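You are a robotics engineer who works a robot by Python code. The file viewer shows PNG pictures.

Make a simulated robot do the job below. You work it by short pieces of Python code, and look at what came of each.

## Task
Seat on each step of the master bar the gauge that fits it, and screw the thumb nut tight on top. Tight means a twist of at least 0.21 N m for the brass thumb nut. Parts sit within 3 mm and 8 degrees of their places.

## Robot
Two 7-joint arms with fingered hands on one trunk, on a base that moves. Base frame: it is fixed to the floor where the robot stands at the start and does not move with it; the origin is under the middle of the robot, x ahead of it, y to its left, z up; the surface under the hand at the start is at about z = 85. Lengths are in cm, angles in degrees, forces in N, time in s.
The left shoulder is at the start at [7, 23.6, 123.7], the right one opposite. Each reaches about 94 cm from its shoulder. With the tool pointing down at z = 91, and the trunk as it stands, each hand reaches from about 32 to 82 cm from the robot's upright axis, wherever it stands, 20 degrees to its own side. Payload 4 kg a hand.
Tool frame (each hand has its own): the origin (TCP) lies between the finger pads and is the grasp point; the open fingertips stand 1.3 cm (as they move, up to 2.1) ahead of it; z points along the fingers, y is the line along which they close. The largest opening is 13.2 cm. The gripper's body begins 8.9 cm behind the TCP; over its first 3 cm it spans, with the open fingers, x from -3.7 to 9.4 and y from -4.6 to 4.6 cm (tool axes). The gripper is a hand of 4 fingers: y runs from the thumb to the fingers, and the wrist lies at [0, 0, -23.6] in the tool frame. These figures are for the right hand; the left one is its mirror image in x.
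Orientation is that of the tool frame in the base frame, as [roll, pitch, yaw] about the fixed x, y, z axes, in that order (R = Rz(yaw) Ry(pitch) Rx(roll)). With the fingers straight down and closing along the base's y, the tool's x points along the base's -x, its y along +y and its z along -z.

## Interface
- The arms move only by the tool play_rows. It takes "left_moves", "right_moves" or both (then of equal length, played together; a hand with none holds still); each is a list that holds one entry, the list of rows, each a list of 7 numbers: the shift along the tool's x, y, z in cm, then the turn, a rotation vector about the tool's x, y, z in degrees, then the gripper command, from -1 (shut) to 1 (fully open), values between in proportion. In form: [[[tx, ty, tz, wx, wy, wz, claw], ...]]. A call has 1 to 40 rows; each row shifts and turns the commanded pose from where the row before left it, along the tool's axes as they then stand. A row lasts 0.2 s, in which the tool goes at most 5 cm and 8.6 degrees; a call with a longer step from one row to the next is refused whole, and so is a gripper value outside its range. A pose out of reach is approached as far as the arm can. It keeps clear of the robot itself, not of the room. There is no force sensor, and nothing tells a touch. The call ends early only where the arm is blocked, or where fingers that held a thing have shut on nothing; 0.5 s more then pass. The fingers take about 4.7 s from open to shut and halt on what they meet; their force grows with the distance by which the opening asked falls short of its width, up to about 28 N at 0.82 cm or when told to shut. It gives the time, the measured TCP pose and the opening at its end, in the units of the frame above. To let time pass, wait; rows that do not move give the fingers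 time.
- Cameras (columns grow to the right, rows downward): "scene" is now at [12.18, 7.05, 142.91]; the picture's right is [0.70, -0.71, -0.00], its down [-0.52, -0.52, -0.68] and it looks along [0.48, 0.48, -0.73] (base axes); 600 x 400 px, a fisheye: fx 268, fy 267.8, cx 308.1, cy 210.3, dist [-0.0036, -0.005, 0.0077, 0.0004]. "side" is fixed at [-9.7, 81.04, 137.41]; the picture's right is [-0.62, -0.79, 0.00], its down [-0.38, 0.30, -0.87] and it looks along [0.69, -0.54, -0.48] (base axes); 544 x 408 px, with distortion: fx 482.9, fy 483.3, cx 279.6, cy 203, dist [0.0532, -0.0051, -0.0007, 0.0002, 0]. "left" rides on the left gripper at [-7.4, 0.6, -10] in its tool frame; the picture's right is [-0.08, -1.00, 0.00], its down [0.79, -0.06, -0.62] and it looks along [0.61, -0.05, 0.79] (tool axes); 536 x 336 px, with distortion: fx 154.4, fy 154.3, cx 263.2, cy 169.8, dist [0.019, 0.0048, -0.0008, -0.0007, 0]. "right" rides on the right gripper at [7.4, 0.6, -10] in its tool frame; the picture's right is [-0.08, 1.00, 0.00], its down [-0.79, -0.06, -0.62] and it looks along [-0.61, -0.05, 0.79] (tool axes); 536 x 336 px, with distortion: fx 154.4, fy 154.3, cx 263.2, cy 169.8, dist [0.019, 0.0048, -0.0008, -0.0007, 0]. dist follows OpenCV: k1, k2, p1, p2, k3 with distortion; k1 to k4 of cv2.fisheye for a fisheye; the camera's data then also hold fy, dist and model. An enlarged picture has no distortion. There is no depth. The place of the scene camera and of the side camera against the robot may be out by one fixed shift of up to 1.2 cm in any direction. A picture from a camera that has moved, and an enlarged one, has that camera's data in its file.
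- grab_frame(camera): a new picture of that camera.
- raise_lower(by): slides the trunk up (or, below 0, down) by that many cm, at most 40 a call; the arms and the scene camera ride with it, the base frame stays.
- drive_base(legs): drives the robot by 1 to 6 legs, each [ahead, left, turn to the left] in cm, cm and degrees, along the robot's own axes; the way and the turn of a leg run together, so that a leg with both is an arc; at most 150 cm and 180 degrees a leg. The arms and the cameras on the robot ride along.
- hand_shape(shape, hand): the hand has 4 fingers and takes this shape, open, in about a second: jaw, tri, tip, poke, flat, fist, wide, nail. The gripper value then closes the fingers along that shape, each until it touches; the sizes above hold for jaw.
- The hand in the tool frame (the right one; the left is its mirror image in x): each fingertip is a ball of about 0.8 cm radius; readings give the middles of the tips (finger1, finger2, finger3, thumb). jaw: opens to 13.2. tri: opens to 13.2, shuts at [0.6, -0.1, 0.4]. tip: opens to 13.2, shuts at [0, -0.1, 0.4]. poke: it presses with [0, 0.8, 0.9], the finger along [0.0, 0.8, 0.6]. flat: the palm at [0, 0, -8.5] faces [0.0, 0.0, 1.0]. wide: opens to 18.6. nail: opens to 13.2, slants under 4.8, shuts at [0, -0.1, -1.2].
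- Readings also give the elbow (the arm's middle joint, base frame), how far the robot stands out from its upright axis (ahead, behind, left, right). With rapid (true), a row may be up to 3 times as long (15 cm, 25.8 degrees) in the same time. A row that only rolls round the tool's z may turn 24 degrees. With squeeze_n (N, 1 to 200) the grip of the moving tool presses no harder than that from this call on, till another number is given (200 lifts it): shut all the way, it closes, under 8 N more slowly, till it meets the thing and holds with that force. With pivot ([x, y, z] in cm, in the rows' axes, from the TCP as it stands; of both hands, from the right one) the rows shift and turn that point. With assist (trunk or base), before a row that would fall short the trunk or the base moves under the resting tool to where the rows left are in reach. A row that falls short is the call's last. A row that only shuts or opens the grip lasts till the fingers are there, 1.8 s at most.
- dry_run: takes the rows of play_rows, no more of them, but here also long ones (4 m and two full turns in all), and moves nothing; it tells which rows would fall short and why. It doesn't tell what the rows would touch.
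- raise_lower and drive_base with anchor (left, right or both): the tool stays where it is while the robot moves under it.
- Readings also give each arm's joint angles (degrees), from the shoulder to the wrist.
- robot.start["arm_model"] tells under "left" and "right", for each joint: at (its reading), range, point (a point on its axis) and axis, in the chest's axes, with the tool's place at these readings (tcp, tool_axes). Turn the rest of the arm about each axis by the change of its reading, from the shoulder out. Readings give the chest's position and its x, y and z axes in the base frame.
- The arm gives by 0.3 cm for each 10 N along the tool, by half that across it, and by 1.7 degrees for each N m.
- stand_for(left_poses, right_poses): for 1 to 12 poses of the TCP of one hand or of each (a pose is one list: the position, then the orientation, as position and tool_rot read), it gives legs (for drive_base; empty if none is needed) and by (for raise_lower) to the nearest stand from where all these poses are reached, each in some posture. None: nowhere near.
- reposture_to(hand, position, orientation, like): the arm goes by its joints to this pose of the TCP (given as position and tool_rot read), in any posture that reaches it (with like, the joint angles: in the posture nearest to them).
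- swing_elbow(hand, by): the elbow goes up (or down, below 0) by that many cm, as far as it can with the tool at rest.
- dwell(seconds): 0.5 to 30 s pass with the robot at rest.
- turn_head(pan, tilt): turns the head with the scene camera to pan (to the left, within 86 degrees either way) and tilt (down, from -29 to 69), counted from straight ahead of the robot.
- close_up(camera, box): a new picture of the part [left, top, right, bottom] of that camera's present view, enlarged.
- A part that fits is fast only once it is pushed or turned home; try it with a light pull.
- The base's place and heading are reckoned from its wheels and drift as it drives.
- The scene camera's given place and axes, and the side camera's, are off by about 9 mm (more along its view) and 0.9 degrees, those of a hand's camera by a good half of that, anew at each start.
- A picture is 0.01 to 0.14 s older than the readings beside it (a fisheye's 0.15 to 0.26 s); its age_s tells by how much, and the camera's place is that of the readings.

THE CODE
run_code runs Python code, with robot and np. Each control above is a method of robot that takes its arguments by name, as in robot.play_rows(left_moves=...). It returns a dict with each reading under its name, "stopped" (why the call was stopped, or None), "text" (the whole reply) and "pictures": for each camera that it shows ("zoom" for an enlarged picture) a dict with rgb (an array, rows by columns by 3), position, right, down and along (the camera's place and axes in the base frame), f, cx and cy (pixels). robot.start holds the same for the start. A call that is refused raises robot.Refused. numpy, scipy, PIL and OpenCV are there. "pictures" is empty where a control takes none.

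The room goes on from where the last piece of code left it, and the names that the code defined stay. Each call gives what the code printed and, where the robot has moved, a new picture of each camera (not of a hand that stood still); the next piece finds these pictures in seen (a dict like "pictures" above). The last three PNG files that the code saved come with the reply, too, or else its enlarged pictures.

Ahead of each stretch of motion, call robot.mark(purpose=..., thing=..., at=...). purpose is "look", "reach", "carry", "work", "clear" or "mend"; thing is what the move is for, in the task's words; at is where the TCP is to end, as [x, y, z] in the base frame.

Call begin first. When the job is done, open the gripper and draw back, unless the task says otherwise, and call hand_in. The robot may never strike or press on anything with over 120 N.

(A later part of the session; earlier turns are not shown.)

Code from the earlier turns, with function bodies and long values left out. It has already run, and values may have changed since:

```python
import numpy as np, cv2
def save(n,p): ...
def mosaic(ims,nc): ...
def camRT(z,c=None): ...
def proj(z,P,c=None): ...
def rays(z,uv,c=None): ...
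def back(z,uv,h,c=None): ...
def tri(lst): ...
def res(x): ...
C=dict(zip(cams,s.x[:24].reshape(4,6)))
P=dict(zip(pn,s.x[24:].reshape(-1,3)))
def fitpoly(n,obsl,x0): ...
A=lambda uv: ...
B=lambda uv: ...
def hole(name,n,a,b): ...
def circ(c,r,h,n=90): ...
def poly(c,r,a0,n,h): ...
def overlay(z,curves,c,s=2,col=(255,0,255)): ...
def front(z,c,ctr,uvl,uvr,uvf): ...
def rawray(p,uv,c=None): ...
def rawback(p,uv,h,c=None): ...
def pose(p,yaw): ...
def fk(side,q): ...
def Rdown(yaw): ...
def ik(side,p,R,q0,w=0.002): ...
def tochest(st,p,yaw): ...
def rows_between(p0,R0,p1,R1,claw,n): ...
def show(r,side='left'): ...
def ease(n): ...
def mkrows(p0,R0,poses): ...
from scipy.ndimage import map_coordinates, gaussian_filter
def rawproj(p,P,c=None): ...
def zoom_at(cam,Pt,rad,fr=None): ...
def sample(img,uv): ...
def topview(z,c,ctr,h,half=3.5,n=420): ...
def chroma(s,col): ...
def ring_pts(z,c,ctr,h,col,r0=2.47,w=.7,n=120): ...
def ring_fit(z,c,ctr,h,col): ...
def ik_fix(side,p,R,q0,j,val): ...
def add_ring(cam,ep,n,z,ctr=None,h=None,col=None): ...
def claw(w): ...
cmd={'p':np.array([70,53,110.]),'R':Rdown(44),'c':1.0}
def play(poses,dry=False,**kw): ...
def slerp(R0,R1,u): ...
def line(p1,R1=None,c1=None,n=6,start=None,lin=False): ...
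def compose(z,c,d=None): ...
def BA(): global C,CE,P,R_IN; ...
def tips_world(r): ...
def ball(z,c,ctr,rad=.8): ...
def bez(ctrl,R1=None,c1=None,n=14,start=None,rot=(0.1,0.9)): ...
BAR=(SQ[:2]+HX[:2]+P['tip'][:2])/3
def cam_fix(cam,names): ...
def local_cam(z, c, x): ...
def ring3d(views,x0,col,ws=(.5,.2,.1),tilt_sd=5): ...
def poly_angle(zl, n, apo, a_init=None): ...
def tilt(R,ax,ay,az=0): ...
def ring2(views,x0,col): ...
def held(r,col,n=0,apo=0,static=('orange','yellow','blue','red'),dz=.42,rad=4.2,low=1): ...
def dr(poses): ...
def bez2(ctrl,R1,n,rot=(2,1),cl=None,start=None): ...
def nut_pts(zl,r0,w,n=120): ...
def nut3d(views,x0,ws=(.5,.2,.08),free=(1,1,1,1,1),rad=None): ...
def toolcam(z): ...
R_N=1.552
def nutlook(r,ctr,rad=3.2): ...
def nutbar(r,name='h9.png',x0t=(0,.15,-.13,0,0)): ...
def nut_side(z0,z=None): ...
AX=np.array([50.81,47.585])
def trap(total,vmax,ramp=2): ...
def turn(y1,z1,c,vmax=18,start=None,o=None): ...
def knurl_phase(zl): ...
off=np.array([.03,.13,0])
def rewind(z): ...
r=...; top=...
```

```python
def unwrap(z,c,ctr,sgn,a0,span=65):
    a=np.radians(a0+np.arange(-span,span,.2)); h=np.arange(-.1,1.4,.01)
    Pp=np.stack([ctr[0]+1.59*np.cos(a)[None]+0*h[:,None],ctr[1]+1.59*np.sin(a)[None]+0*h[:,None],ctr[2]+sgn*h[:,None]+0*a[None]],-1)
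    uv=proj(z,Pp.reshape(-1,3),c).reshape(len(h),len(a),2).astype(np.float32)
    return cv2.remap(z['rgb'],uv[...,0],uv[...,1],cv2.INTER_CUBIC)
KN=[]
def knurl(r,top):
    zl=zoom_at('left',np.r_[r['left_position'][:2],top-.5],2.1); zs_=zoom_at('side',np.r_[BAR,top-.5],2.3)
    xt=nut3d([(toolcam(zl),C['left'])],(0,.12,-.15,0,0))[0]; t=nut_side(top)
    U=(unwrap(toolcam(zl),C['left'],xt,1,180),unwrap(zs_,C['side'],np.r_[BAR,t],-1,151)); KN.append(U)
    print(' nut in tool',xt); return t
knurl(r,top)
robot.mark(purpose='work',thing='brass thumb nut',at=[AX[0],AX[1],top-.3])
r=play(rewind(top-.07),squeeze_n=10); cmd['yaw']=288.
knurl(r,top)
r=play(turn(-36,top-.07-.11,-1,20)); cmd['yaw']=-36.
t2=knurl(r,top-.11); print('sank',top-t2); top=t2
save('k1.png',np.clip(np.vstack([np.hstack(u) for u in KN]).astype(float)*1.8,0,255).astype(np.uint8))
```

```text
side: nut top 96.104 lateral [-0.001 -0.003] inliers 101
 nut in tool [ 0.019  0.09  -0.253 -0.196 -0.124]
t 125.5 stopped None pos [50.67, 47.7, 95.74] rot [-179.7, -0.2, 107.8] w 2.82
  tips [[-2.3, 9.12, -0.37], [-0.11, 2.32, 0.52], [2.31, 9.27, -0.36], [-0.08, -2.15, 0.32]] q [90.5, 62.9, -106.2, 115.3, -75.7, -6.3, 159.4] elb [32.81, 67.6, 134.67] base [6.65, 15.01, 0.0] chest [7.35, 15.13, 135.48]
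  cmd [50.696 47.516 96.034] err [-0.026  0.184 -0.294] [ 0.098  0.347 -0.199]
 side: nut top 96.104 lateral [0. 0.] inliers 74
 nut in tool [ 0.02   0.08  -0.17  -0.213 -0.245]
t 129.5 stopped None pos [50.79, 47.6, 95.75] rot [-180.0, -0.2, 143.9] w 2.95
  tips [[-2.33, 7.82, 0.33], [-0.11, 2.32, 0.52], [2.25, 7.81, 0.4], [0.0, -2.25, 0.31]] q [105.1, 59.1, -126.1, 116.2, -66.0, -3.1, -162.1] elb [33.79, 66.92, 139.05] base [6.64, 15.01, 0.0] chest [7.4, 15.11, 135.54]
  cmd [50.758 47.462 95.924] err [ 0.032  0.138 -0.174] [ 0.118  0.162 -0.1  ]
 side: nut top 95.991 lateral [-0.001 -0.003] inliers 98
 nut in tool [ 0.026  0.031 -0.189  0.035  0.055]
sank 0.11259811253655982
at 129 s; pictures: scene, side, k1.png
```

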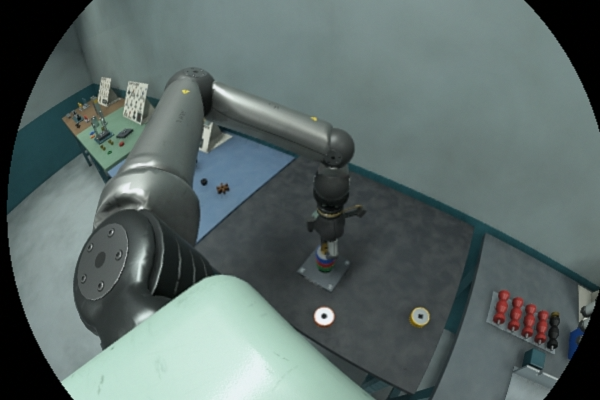

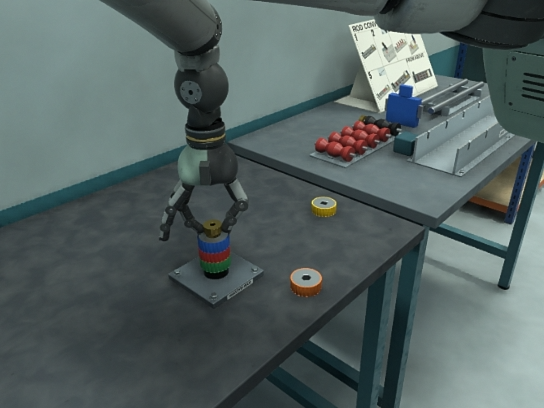

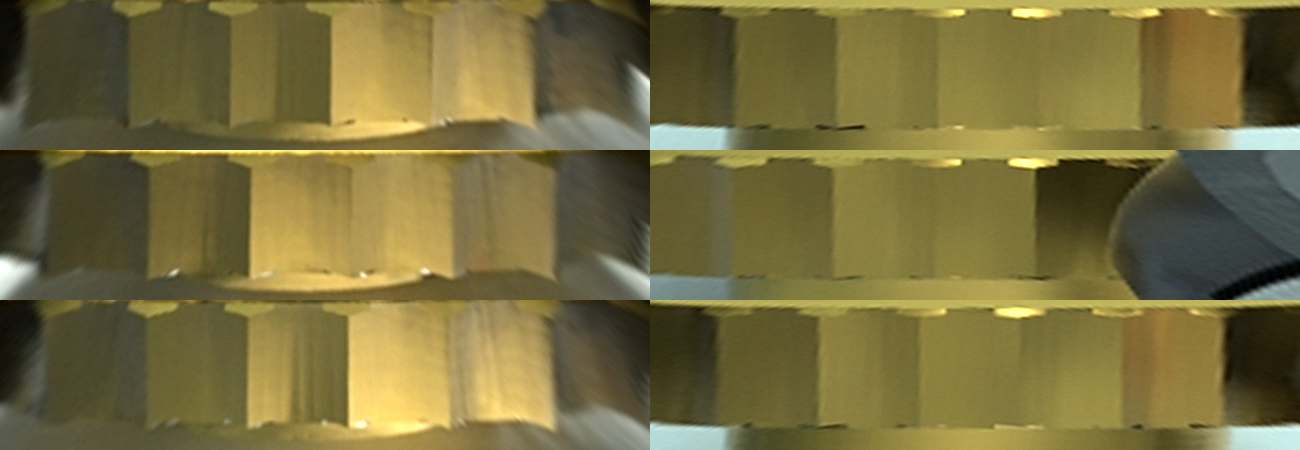

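```python
def phase(U,lo=110,hi=540):
    g=np.log(U[35:110].astype(float).mean((0,2))+10); g=abs(gaussian_filter(g,1.5,order=1)); g=np.minimum(g,.03); g[:lo]=0; g[hi:]=0
    s=np.array([g[k::100].sum() for k in range(100)]); return gaussian_filter(s,1,mode='wrap').argmax()*.2
print([(phase(a),phase(b)) for a,b in KN])
off=np.array([.02,.09,0])
robot.mark(purpose='work',thing='brass thumb nut',at=[AX[0],AX[1],top-.2])
r=play(rewind(top-.05),squeeze_n=24); cmd['yaw']=288.
KN=[]; knurl(r,top); print('phase',phase(KN[-1][0]),phase(KN[-1][1]))
r=play(turn(138,top-.05-.05,-1,12)); cmd['yaw']=138.
t2=knurl(r,top-.05); print('sank',top-t2,'phase',phase(KN[-1][0]),phase(KN[-1][1])); top=t2
save('k2.png',np.clip(np.vstack([np.hstack(u) for u in KN]).astype(float)*1.8,0,255).astype(np.uint8))
ZN,xt,xw,xb=nutbar(r,'h14.png')
```

```text
[(np.float64(6.2), np.float64(17.6)), (np.float64(10.200000000000001), np.float64(16.8)), (np.float64(9.200000000000001), np.float64(14.0))]
t 136.0 stopped None pos [50.76, 47.77, 95.6] rot [-180.0, 0.0, 107.5] w 2.77
  tips [[-2.26, 8.98, -0.18], [0.07, 2.22, 0.51], [2.32, 9.15, -0.37], [0.0, -2.05, 0.3]] q [89.5, 63.1, -105.3, 115.3, -75.7, -7.0, 159.0] elb [32.69, 68.03, 134.63] base [6.64, 15.01, 0.0] chest [7.26, 15.06, 135.37]
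  cmd [50.731 47.538 95.941] err [ 0.029  0.232 -0.341] [-0.   0.  -0.5]
 side: nut top 95.991 lateral [-0. -0.] inliers 75
 nut in tool [ 0.031  0.046 -0.241  0.039 -0.132]
phase 12.600000000000001 14.200000000000001
t 139.2 stopped None pos [51.02, 47.79, 95.57] rot [179.8, 0.0, -42.0] w 2.75
  tips [[-2.32, 7.73, 0.39], [0.07, 2.22, 0.51], [2.32, 8.89, -0.08], [0.0, -2.05, 0.3]] q [95.7, 61.9, -114.0, 114.9, -71.4, -5.4, 9.6] elb [33.05, 67.87, 136.39] base [6.65, 15.01, 0.0] chest [7.27, 15.18, 135.76]
  cmd [50.855 47.665 95.891] err [ 0.165  0.125 -0.321] [-0.149  0.134 -0.   ]
 side: nut top 95.94 lateral [-0.002 -0.005] inliers 90
 nut in tool [ 0.038  0.043 -0.219  0.315 -0.256]
sank 0.050888199781212506 phase 11.4 6.0
 nut in tool (array([ 0.027,  0.046, -0.225,  0.389, -0.393]), [120], 0.0002, 0.0038)
 nut by hand cam (array([51.108, 47.843, 95.964,  0.234,  0.193]), [120], 0.0001, 0.0037)
 blue by hand cam (array([51.062, 47.858, 93.972, -0.39 ,  0.151]), [60], 0.0005)  nut-blue [ 0.046 -0.015  1.991  0.624  0.042]
at 139 s; pictures: scene, left, side, k2.png, h14.png
```

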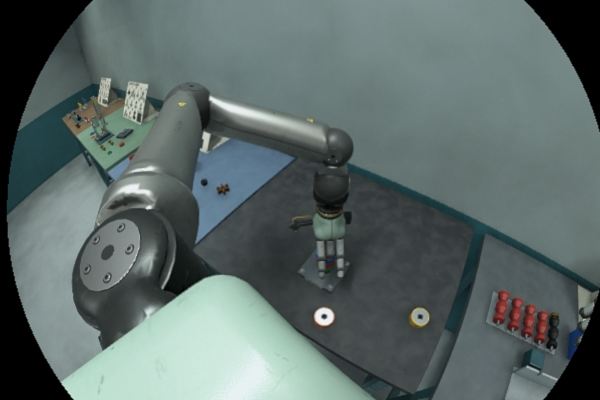

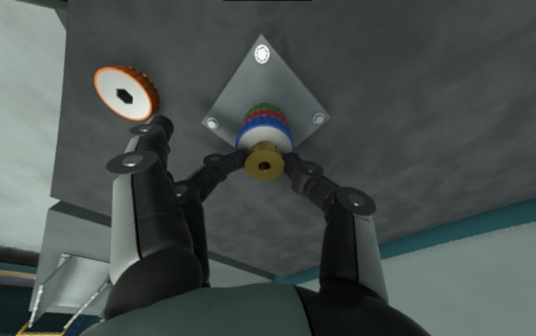

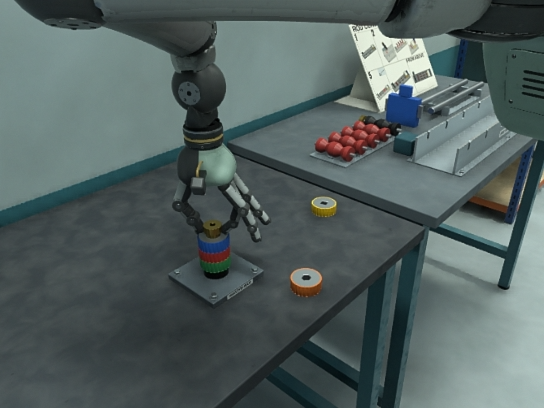

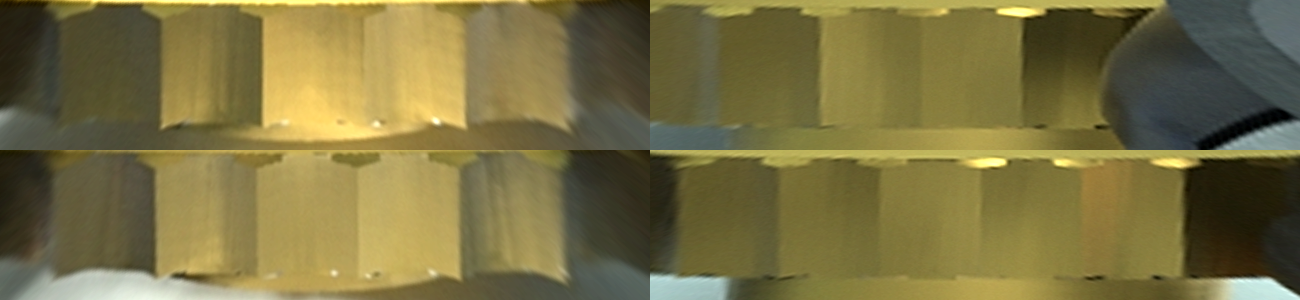

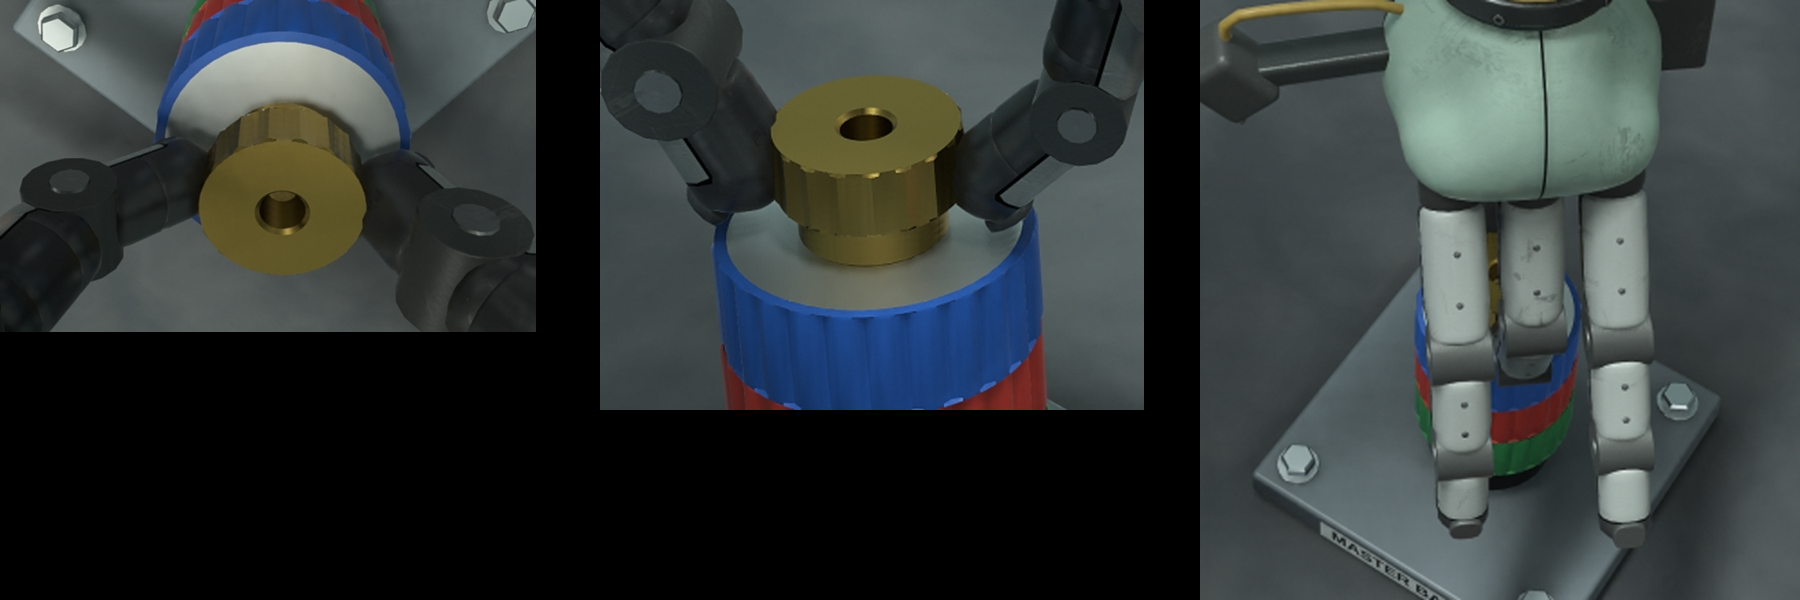

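```python
r=play(turn(108,cmd['p'][2],-1,5)); cmd['yaw']=108.
t2=knurl(r,top); print('sank',top-t2,'phase',phase(KN[-1][0]),phase(KN[-1][1])); top=t2
save('k3.png',np.clip(np.vstack([np.hstack(u) for u in KN]).astype(float)*1.8,0,255).astype(np.uint8))
ZN,xt,xw,xb=nutbar(r,'h15.png')
```

```text
t 140.8 stopped None pos [50.94, 47.79, 95.64] rot [180.0, -0.1, -72.0] w 2.75
  tips [[-2.32, 7.73, 0.39], [0.07, 2.22, 0.51], [2.32, 8.89, -0.08], [0.0, -2.05, 0.3]] q [96.0, 61.6, -114.5, 115.0, -71.3, -5.5, -20.0] elb [33.02, 67.7, 136.53] base [6.65, 15.01, 0.0] chest [7.29, 15.16, 135.76]
  cmd [50.889 47.632 95.891] err [ 0.051  0.158 -0.251] [-0.095 -0.031  0.   ]
 side: nut top 95.929 lateral [-0.003 -0.005] inliers 82
 nut in tool [ 0.042  0.038 -0.215  0.048  0.001]
sank 0.010960055517116984 phase 11.0 16.6
 nut in tool (array([ 0.025,  0.042, -0.233,  0.006, -0.05 ]), [115], 0.0001, 0.0004)
 nut by hand cam (array([50.999, 47.7  , 95.869,  0.033,  0.161]), [115], 0.0002, 0.0004)
 blue by hand cam (array([ 50.927,  47.785,  94.41 , -11.379,  -2.88 ]), [63], 0.0094)  nut-blue [ 0.072 -0.085  1.458 11.413  3.042]
at 141 s; pictures: scene, left, side, k3.png, h15.png
```

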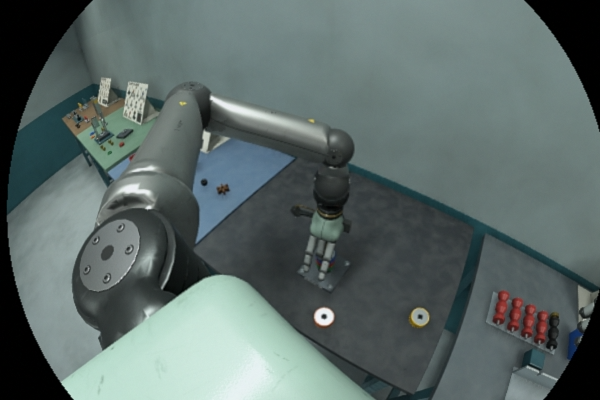

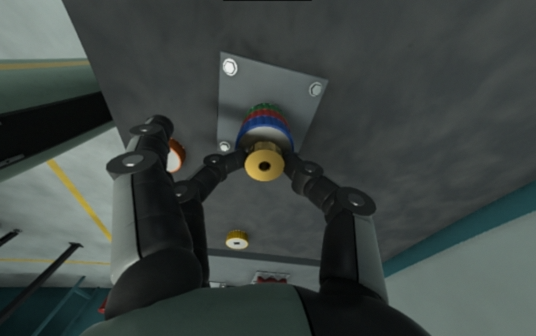

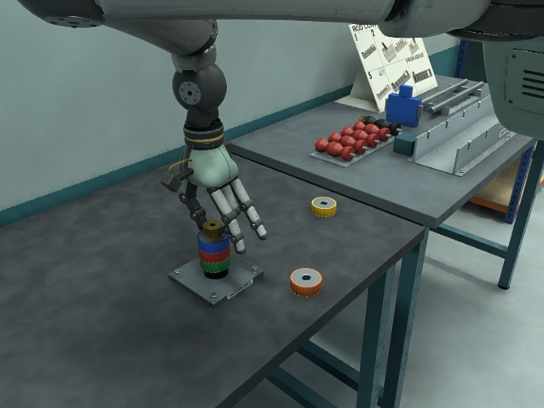

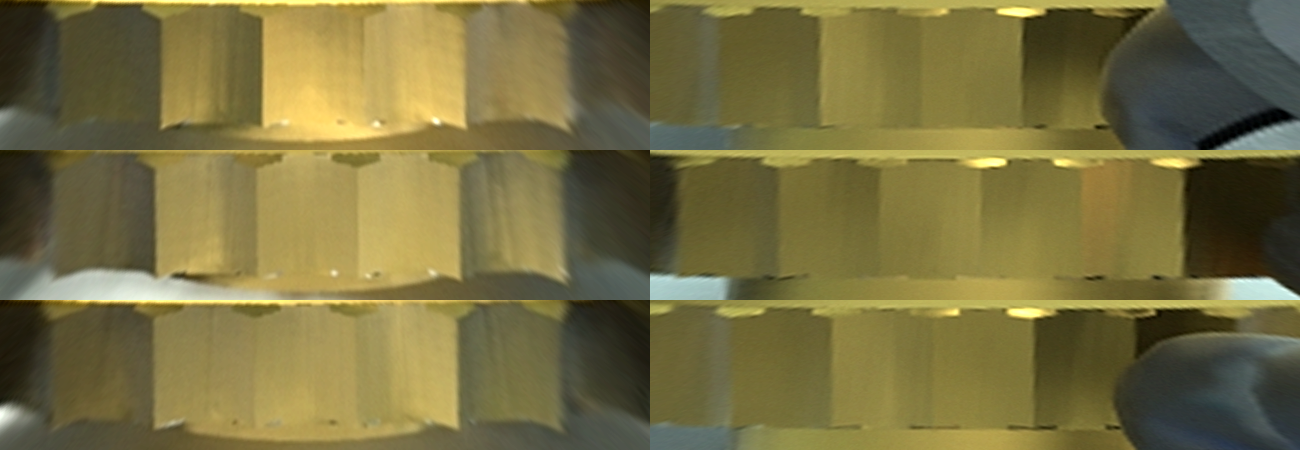

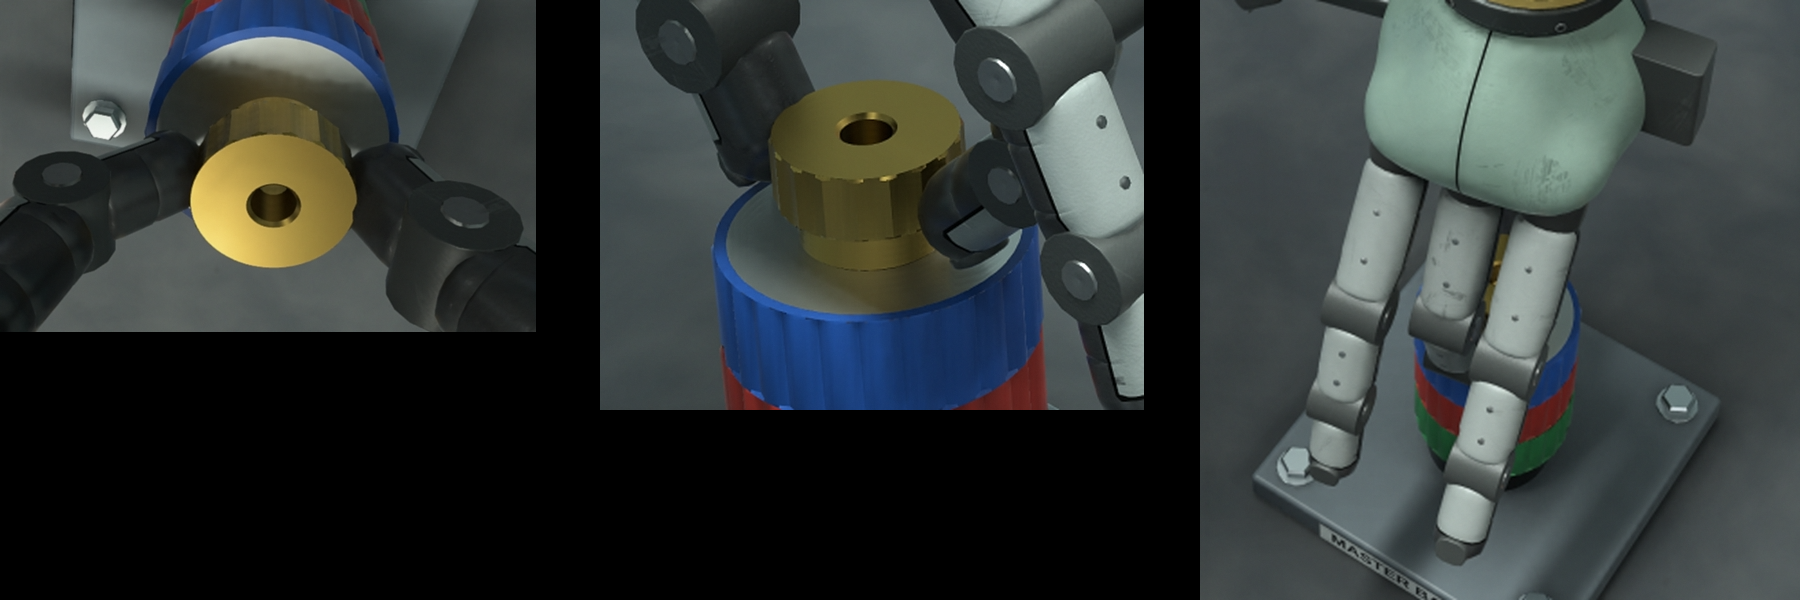

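```python
def step(y1,v=6,nm='a'):
    global r,top
    r=play(turn(y1,cmd['p'][2],-1,v)); cmd['yaw']=float(y1)
    t2=knurl(r,top); print('sank',top-t2,'phase',phase(KN[-1][0]),phase(KN[-1][1]))
    if abs(t2-top)<.06: top=t2
    save(f'k_{nm}.png',np.clip(np.vstack([np.hstack(u) for u in KN]).astype(float)*1.8,0,255).astype(np.uint8))
    save(f'h_{nm}.png',mosaic([zoom_at(c,np.r_[BAR,95],3.4)['rgb'] for c in('left','side','scene')],3))
step(62,nm='a')
```

```text
t 143.0 stopped None pos [51.04, 47.69, 95.67] rot [-179.9, 0.1, -117.9] w 2.74
  tips [[-2.32, 7.73, 0.39], [0.07, 2.22, 0.51], [2.32, 8.89, -0.08], [0.0, -2.05, 0.3]] q [99.6, 60.8, -119.1, 115.6, -69.1, -4.7, -65.1] elb [33.63, 67.07, 137.52] base [6.64, 15.01, 0.0] chest [7.4, 15.05, 135.52]
  cmd [50.899 47.56  95.891] err [ 0.141  0.13  -0.221] [ 0.041 -0.135  0.1  ]
 side: nut top 95.916 lateral [-0.003 -0.006] inliers 38
 nut in tool [ 0.022  0.026 -0.187  0.004 -0.111]
sank 0.01372922008837918 phase 6.0 19.0
at 143 s; pictures: scene, left, side, k_a.png, h_a.png
```

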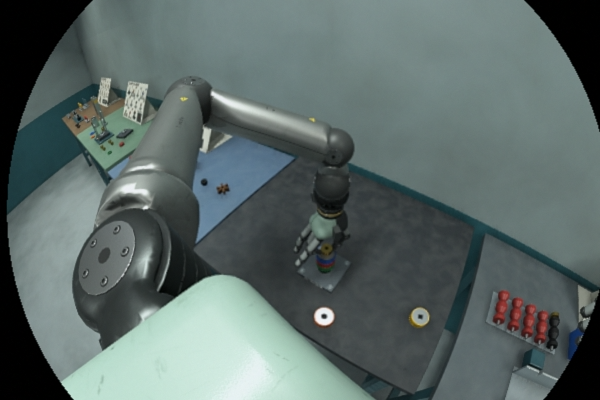

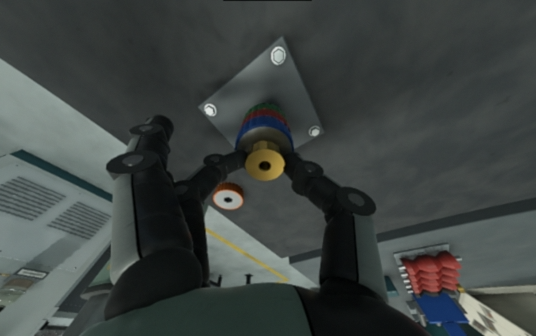

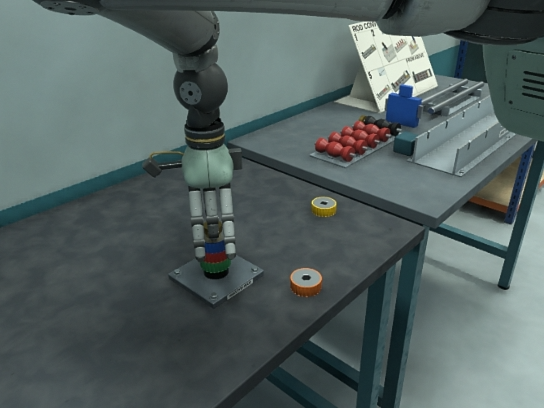

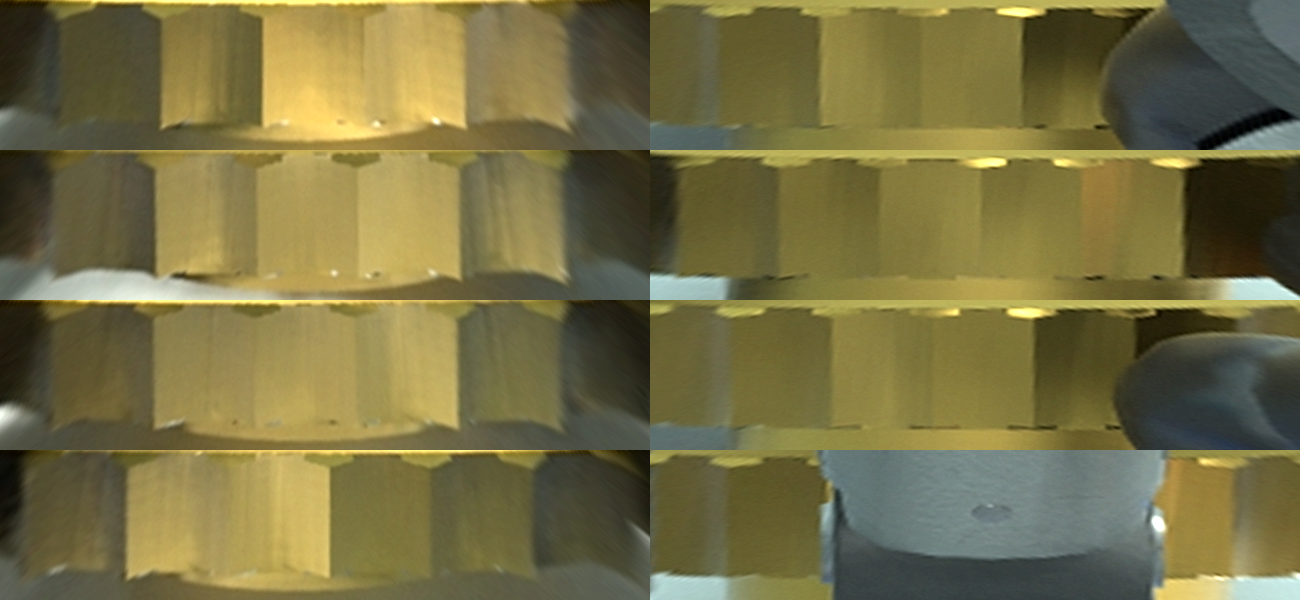

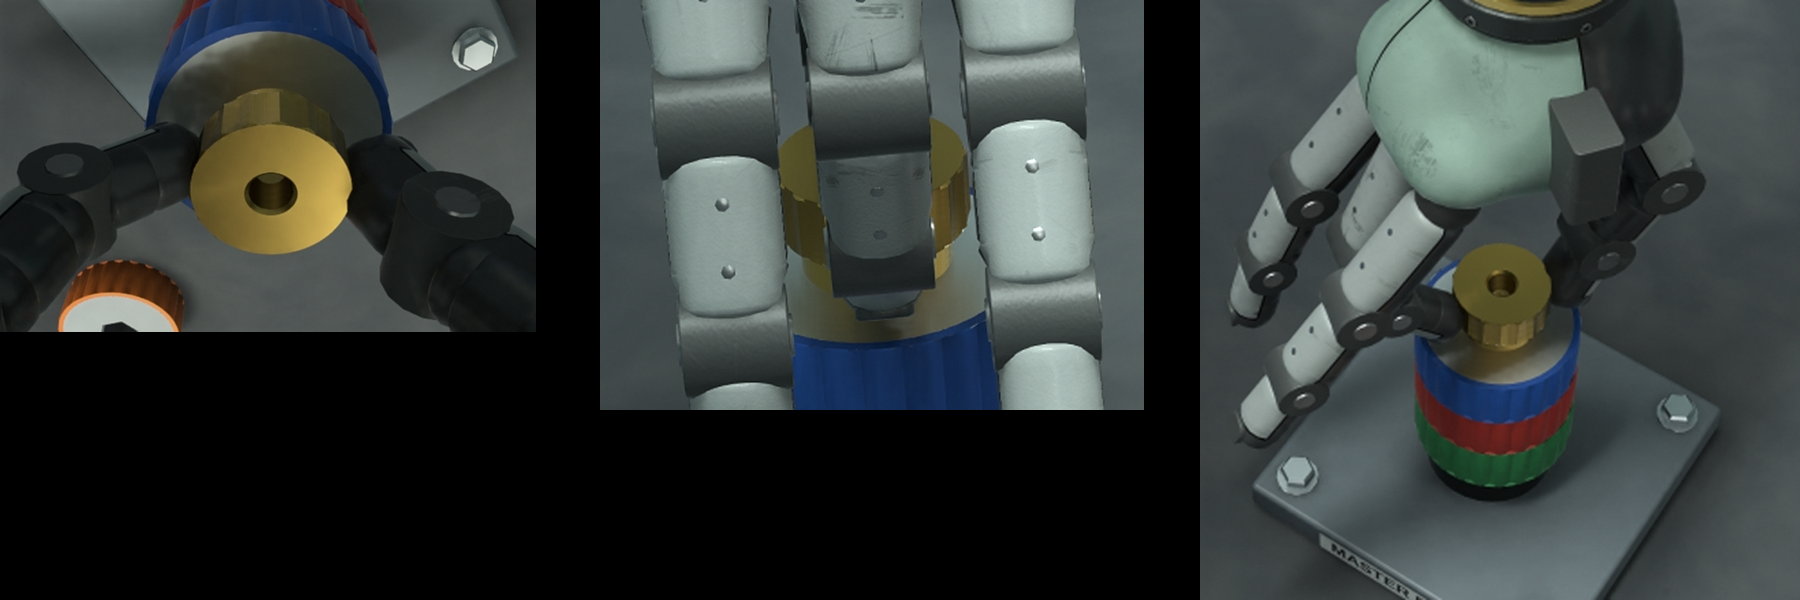

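```python
step(45,v=4,nm='b')
```

```text
t 144.6 stopped None pos [51.02, 47.67, 95.68] rot [179.8, 0.0, -134.7] w 2.75
  tips [[-2.32, 7.73, 0.39], [0.07, 2.22, 0.51], [2.32, 8.89, -0.08], [0.0, -2.05, 0.3]] q [100.0, 60.4, -119.5, 115.6, -69.2, -4.6, -81.5] elb [33.52, 67.1, 137.55] base [6.65, 15.01, 0.0] chest [7.43, 15.06, 135.52]
  cmd [50.888 47.536 95.891] err [ 0.132  0.134 -0.211] [0.141 0.142 0.3  ]
 side: nut top 95.698 lateral [-0.055 -0.101] inliers 21
 nut in tool [ 0.039  0.034 -0.157  0.46   0.246]
sank 0.21735628078637603 phase 2.8000000000000003 6.800000000000001
at 145 s; pictures: scene, left, side, k_b.png, h_b.png
```

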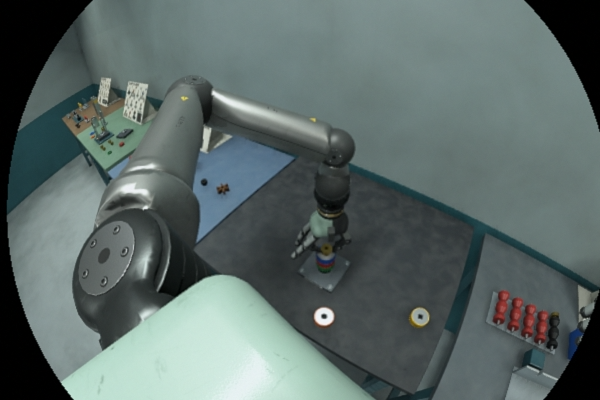

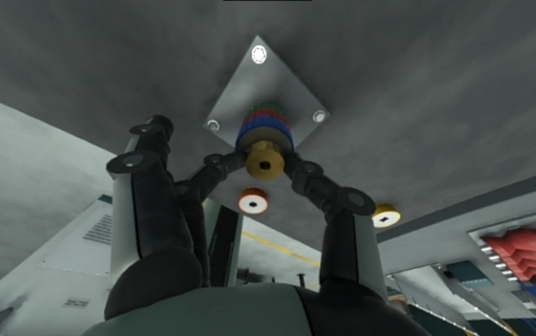

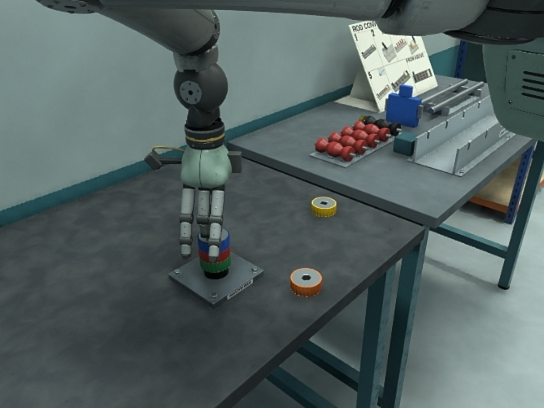

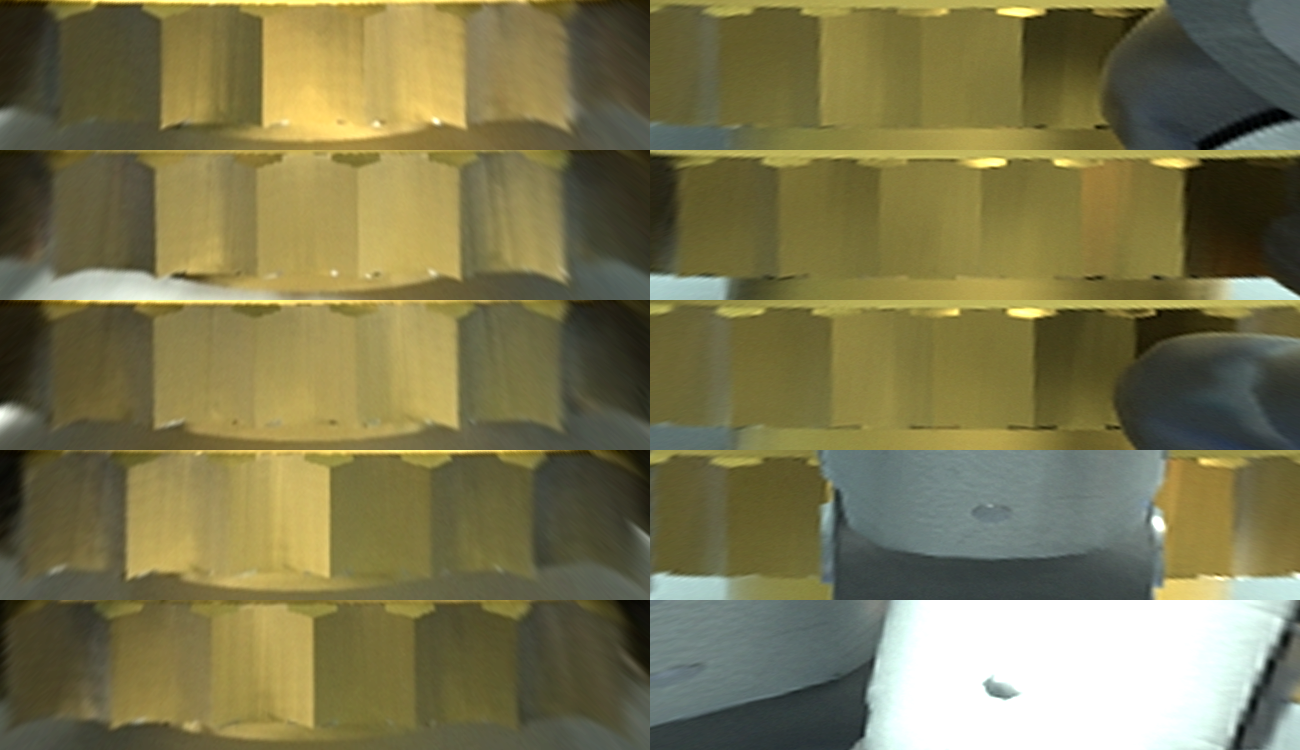

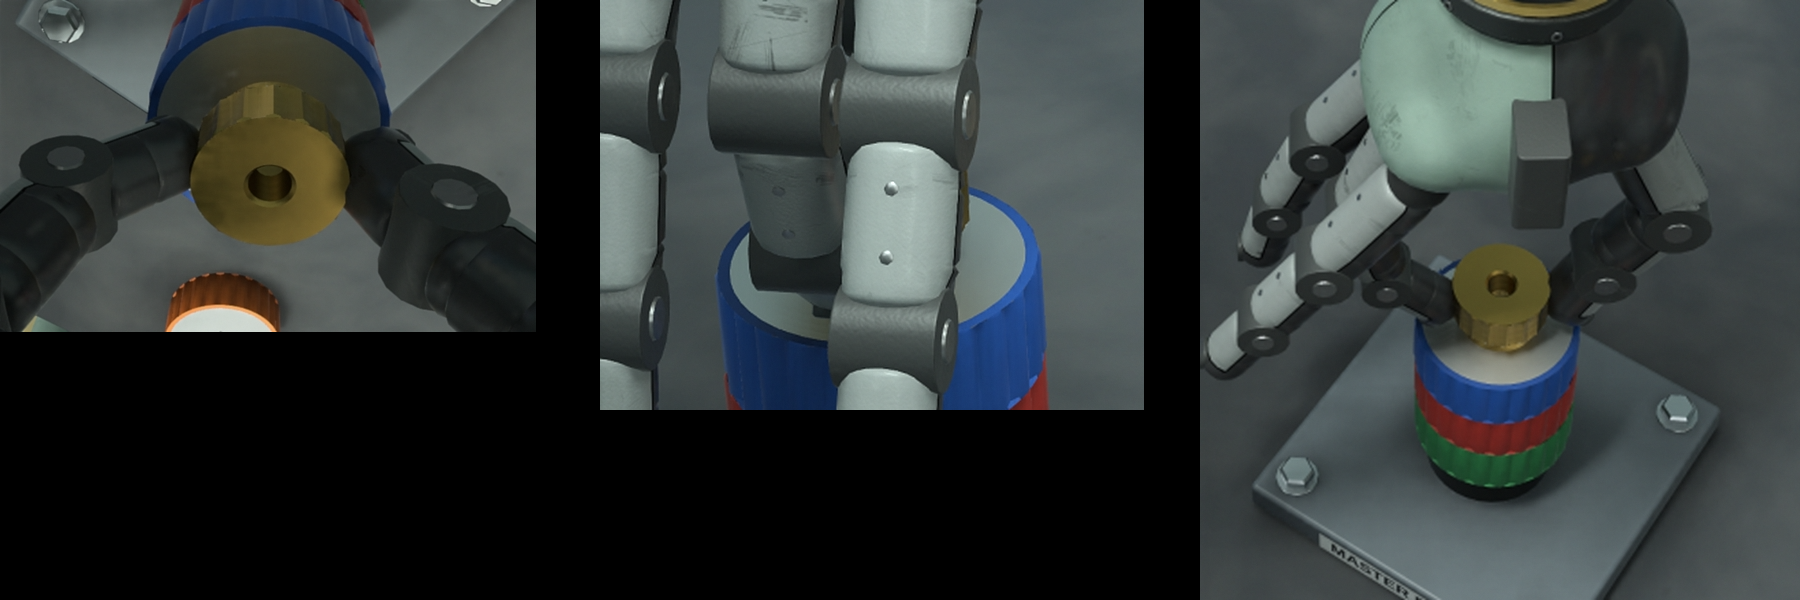

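```python
step(15,v=4,nm='c')
```

```text
t 146.8 stopped None pos [50.26, 47.48, 95.58] rot [179.9, -0.4, -165.4] w 2.61
  tips [[-2.32, 7.73, 0.39], [0.0, 1.99, 0.39], [2.32, 8.89, -0.08], [0.04, -2.03, 0.31]] q [101.9, 60.3, -122.2, 116.3, -68.0, -3.8, -111.6] elb [33.31, 66.92, 137.8] base [6.64, 15.01, 0.0] chest [7.04, 14.97, 135.46]
  cmd [50.853 47.503 95.891] err [-0.593 -0.023 -0.311] [-0.005  0.412 -0.4  ]
 side: nut top 95.912 lateral [-0.001 -0.003] inliers 68
 nut in tool [-0.753 -0.009 -0.22  -0.391  1.476]
sank 0.003401070416686025 phase 12.200000000000001 2.0
at 147 s; pictures: scene, left, side, k_c.png, h_c.png
```

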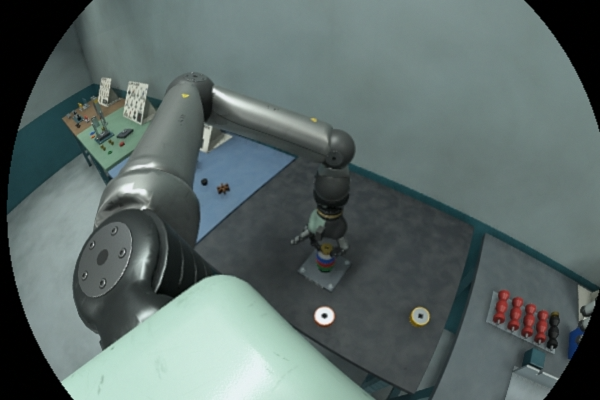

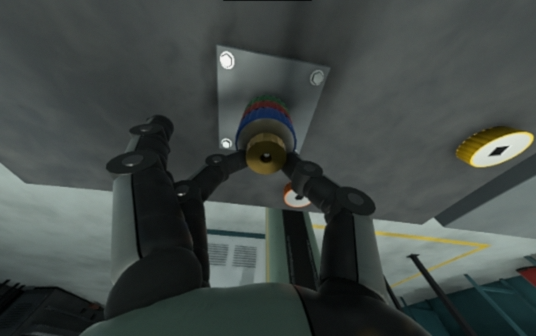

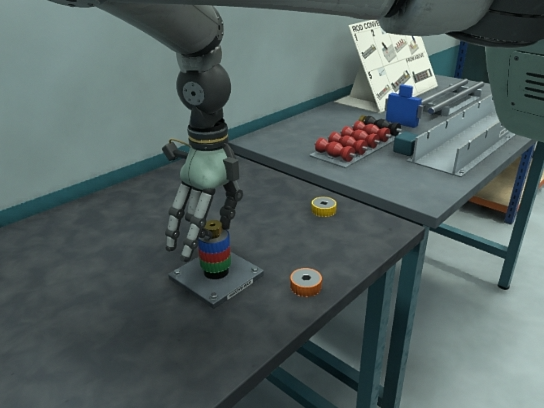

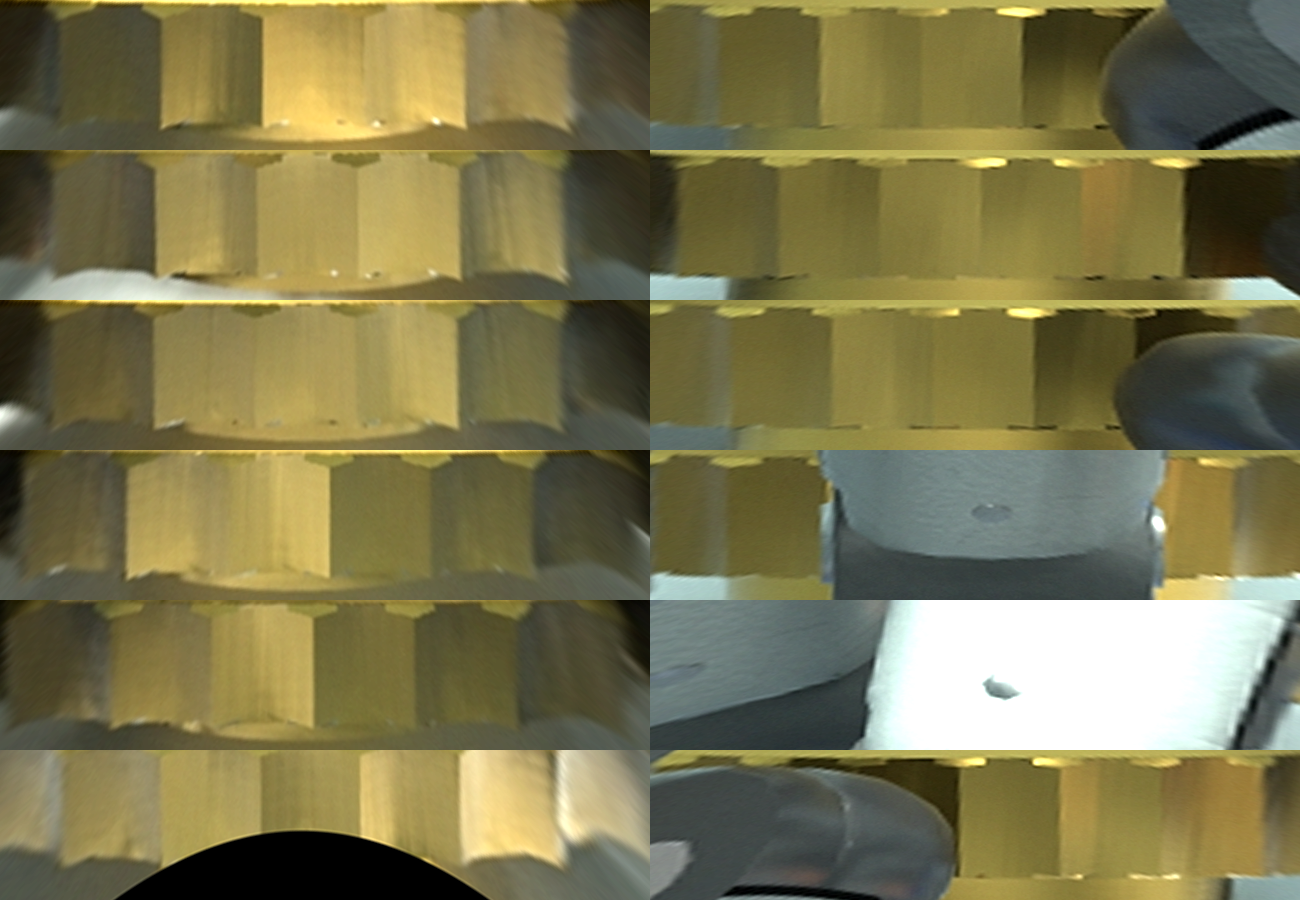

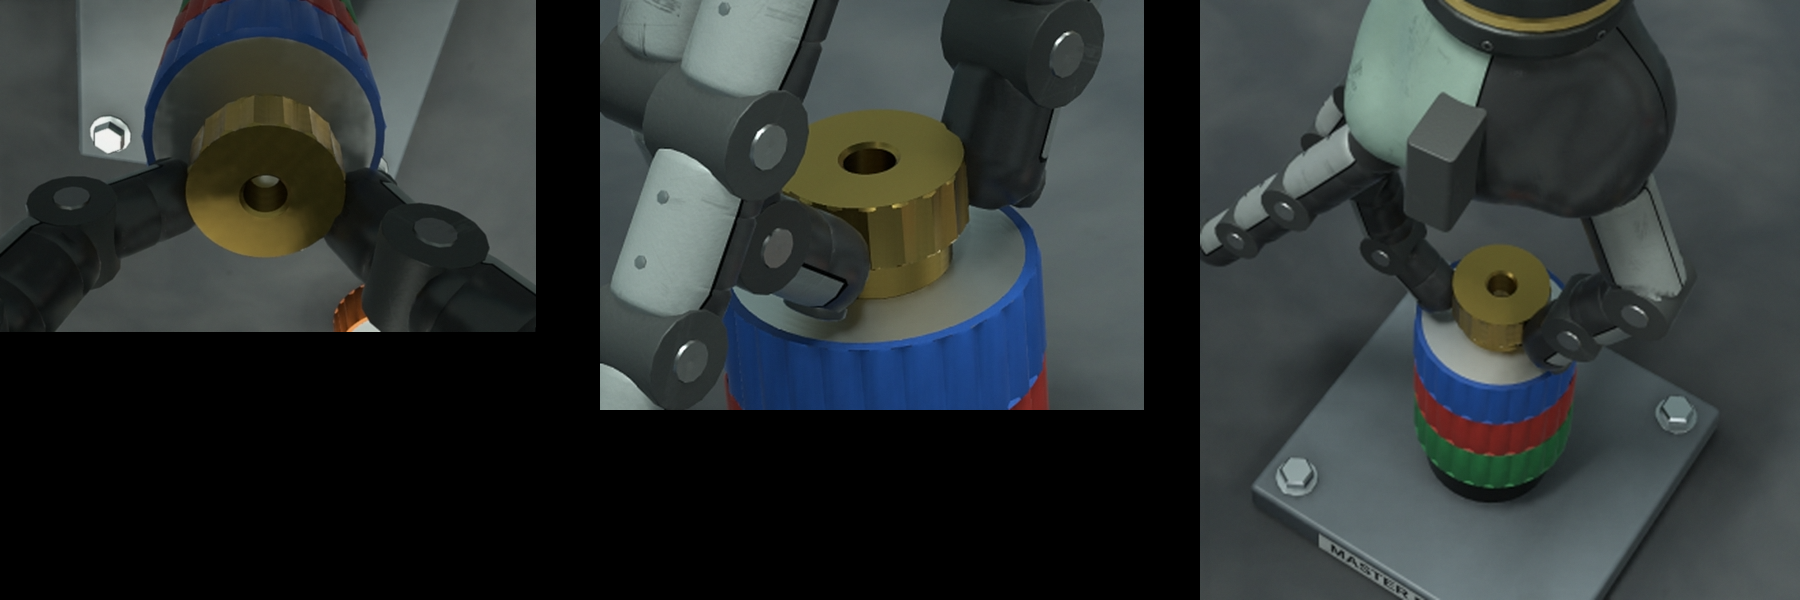

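```python
def snap():
    fr=robot.grab_frame(camera='left')['pictures']['left']
    d={'plate':robot.close_up(camera='left',box=[180,25,360,138])['pictures']['zoom']}
    for n in('yellow',): d[n]=zoom_at('left',P[n],4.5,fr)
    d['nut']=zoom_at('left',np.r_[BAR,95.4],2.3,fr)
    return d
SN=[snap()]
robot.mark(purpose='work',thing='brass thumb nut',at=[AX[0],AX[1],95.85])
off=np.array([.02,.06,0]); q=np.r_[AX,95.85]-cmd['R']@off
r=play([(cmd['p'],cmd['R'],claw(3.9)),(q,cmd['R'],claw(3.9)),(q,cmd['R'],-1)],squeeze_n=200)
knurl(r,top); print('phase',phase(KN[-1][0]),phase(KN[-1][1],330,640)); SN.append(snap())
step(3,v=2.5,nm='d'); print(phase(KN[-1][1],260,640)); SN.append(snap())
```

```text
t 149.6 stopped None pos [50.73, 47.72, 95.5] rot [-180.0, 0.1, -165.3] w 2.91
  tips [[-2.31, 8.95, -0.14], [0.0, 2.1, 0.45], [2.27, 9.07, -0.28], [0.07, -2.23, 0.26]] q [102.0, 60.4, -122.1, 116.0, -67.8, -4.1, -112.0] elb [33.47, 67.13, 137.76] base [6.64, 15.01, 0.0] chest [7.2, 14.95, 135.51]
  cmd [50.845 47.532 95.85 ] err [-0.115  0.188 -0.35 ] [ 0.026 -0.097 -0.3  ]
 side: nut top 95.913 lateral [-0.001 -0.001] inliers 86
 nut in tool [-0.12  -0.077 -0.212 -0.462  0.917]
phase 11.8 2.6
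t 151.6 stopped None pos [50.75, 47.75, 95.62] rot [-179.9, -0.1, -176.6] w 2.9
  tips [[-2.36, 8.07, 0.27], [0.0, 2.1, 0.45], [2.3, 7.79, 0.38], [0.07, -2.23, 0.26]] q [103.9, 59.7, -124.5, 116.0, -66.8, -3.1, -123.1] elb [33.52, 67.05, 138.35] base [6.65, 15.01, 0.0] chest [7.37, 15.07, 135.46]
  cmd [50.833 47.526 95.85 ] err [-0.083  0.224 -0.23 ] [-0.105  0.094  0.4  ]
 side: nut top 95.911 lateral [-0.002 -0.003] inliers 85
 nut in tool [-0.017 -0.069 -0.184 -0.446 -0.172]
sank 0.0011303739845658356 phase 1.0 1.6
1.6
at 152 s; pictures: scene, left, side, k_d.png, h_d.png
```

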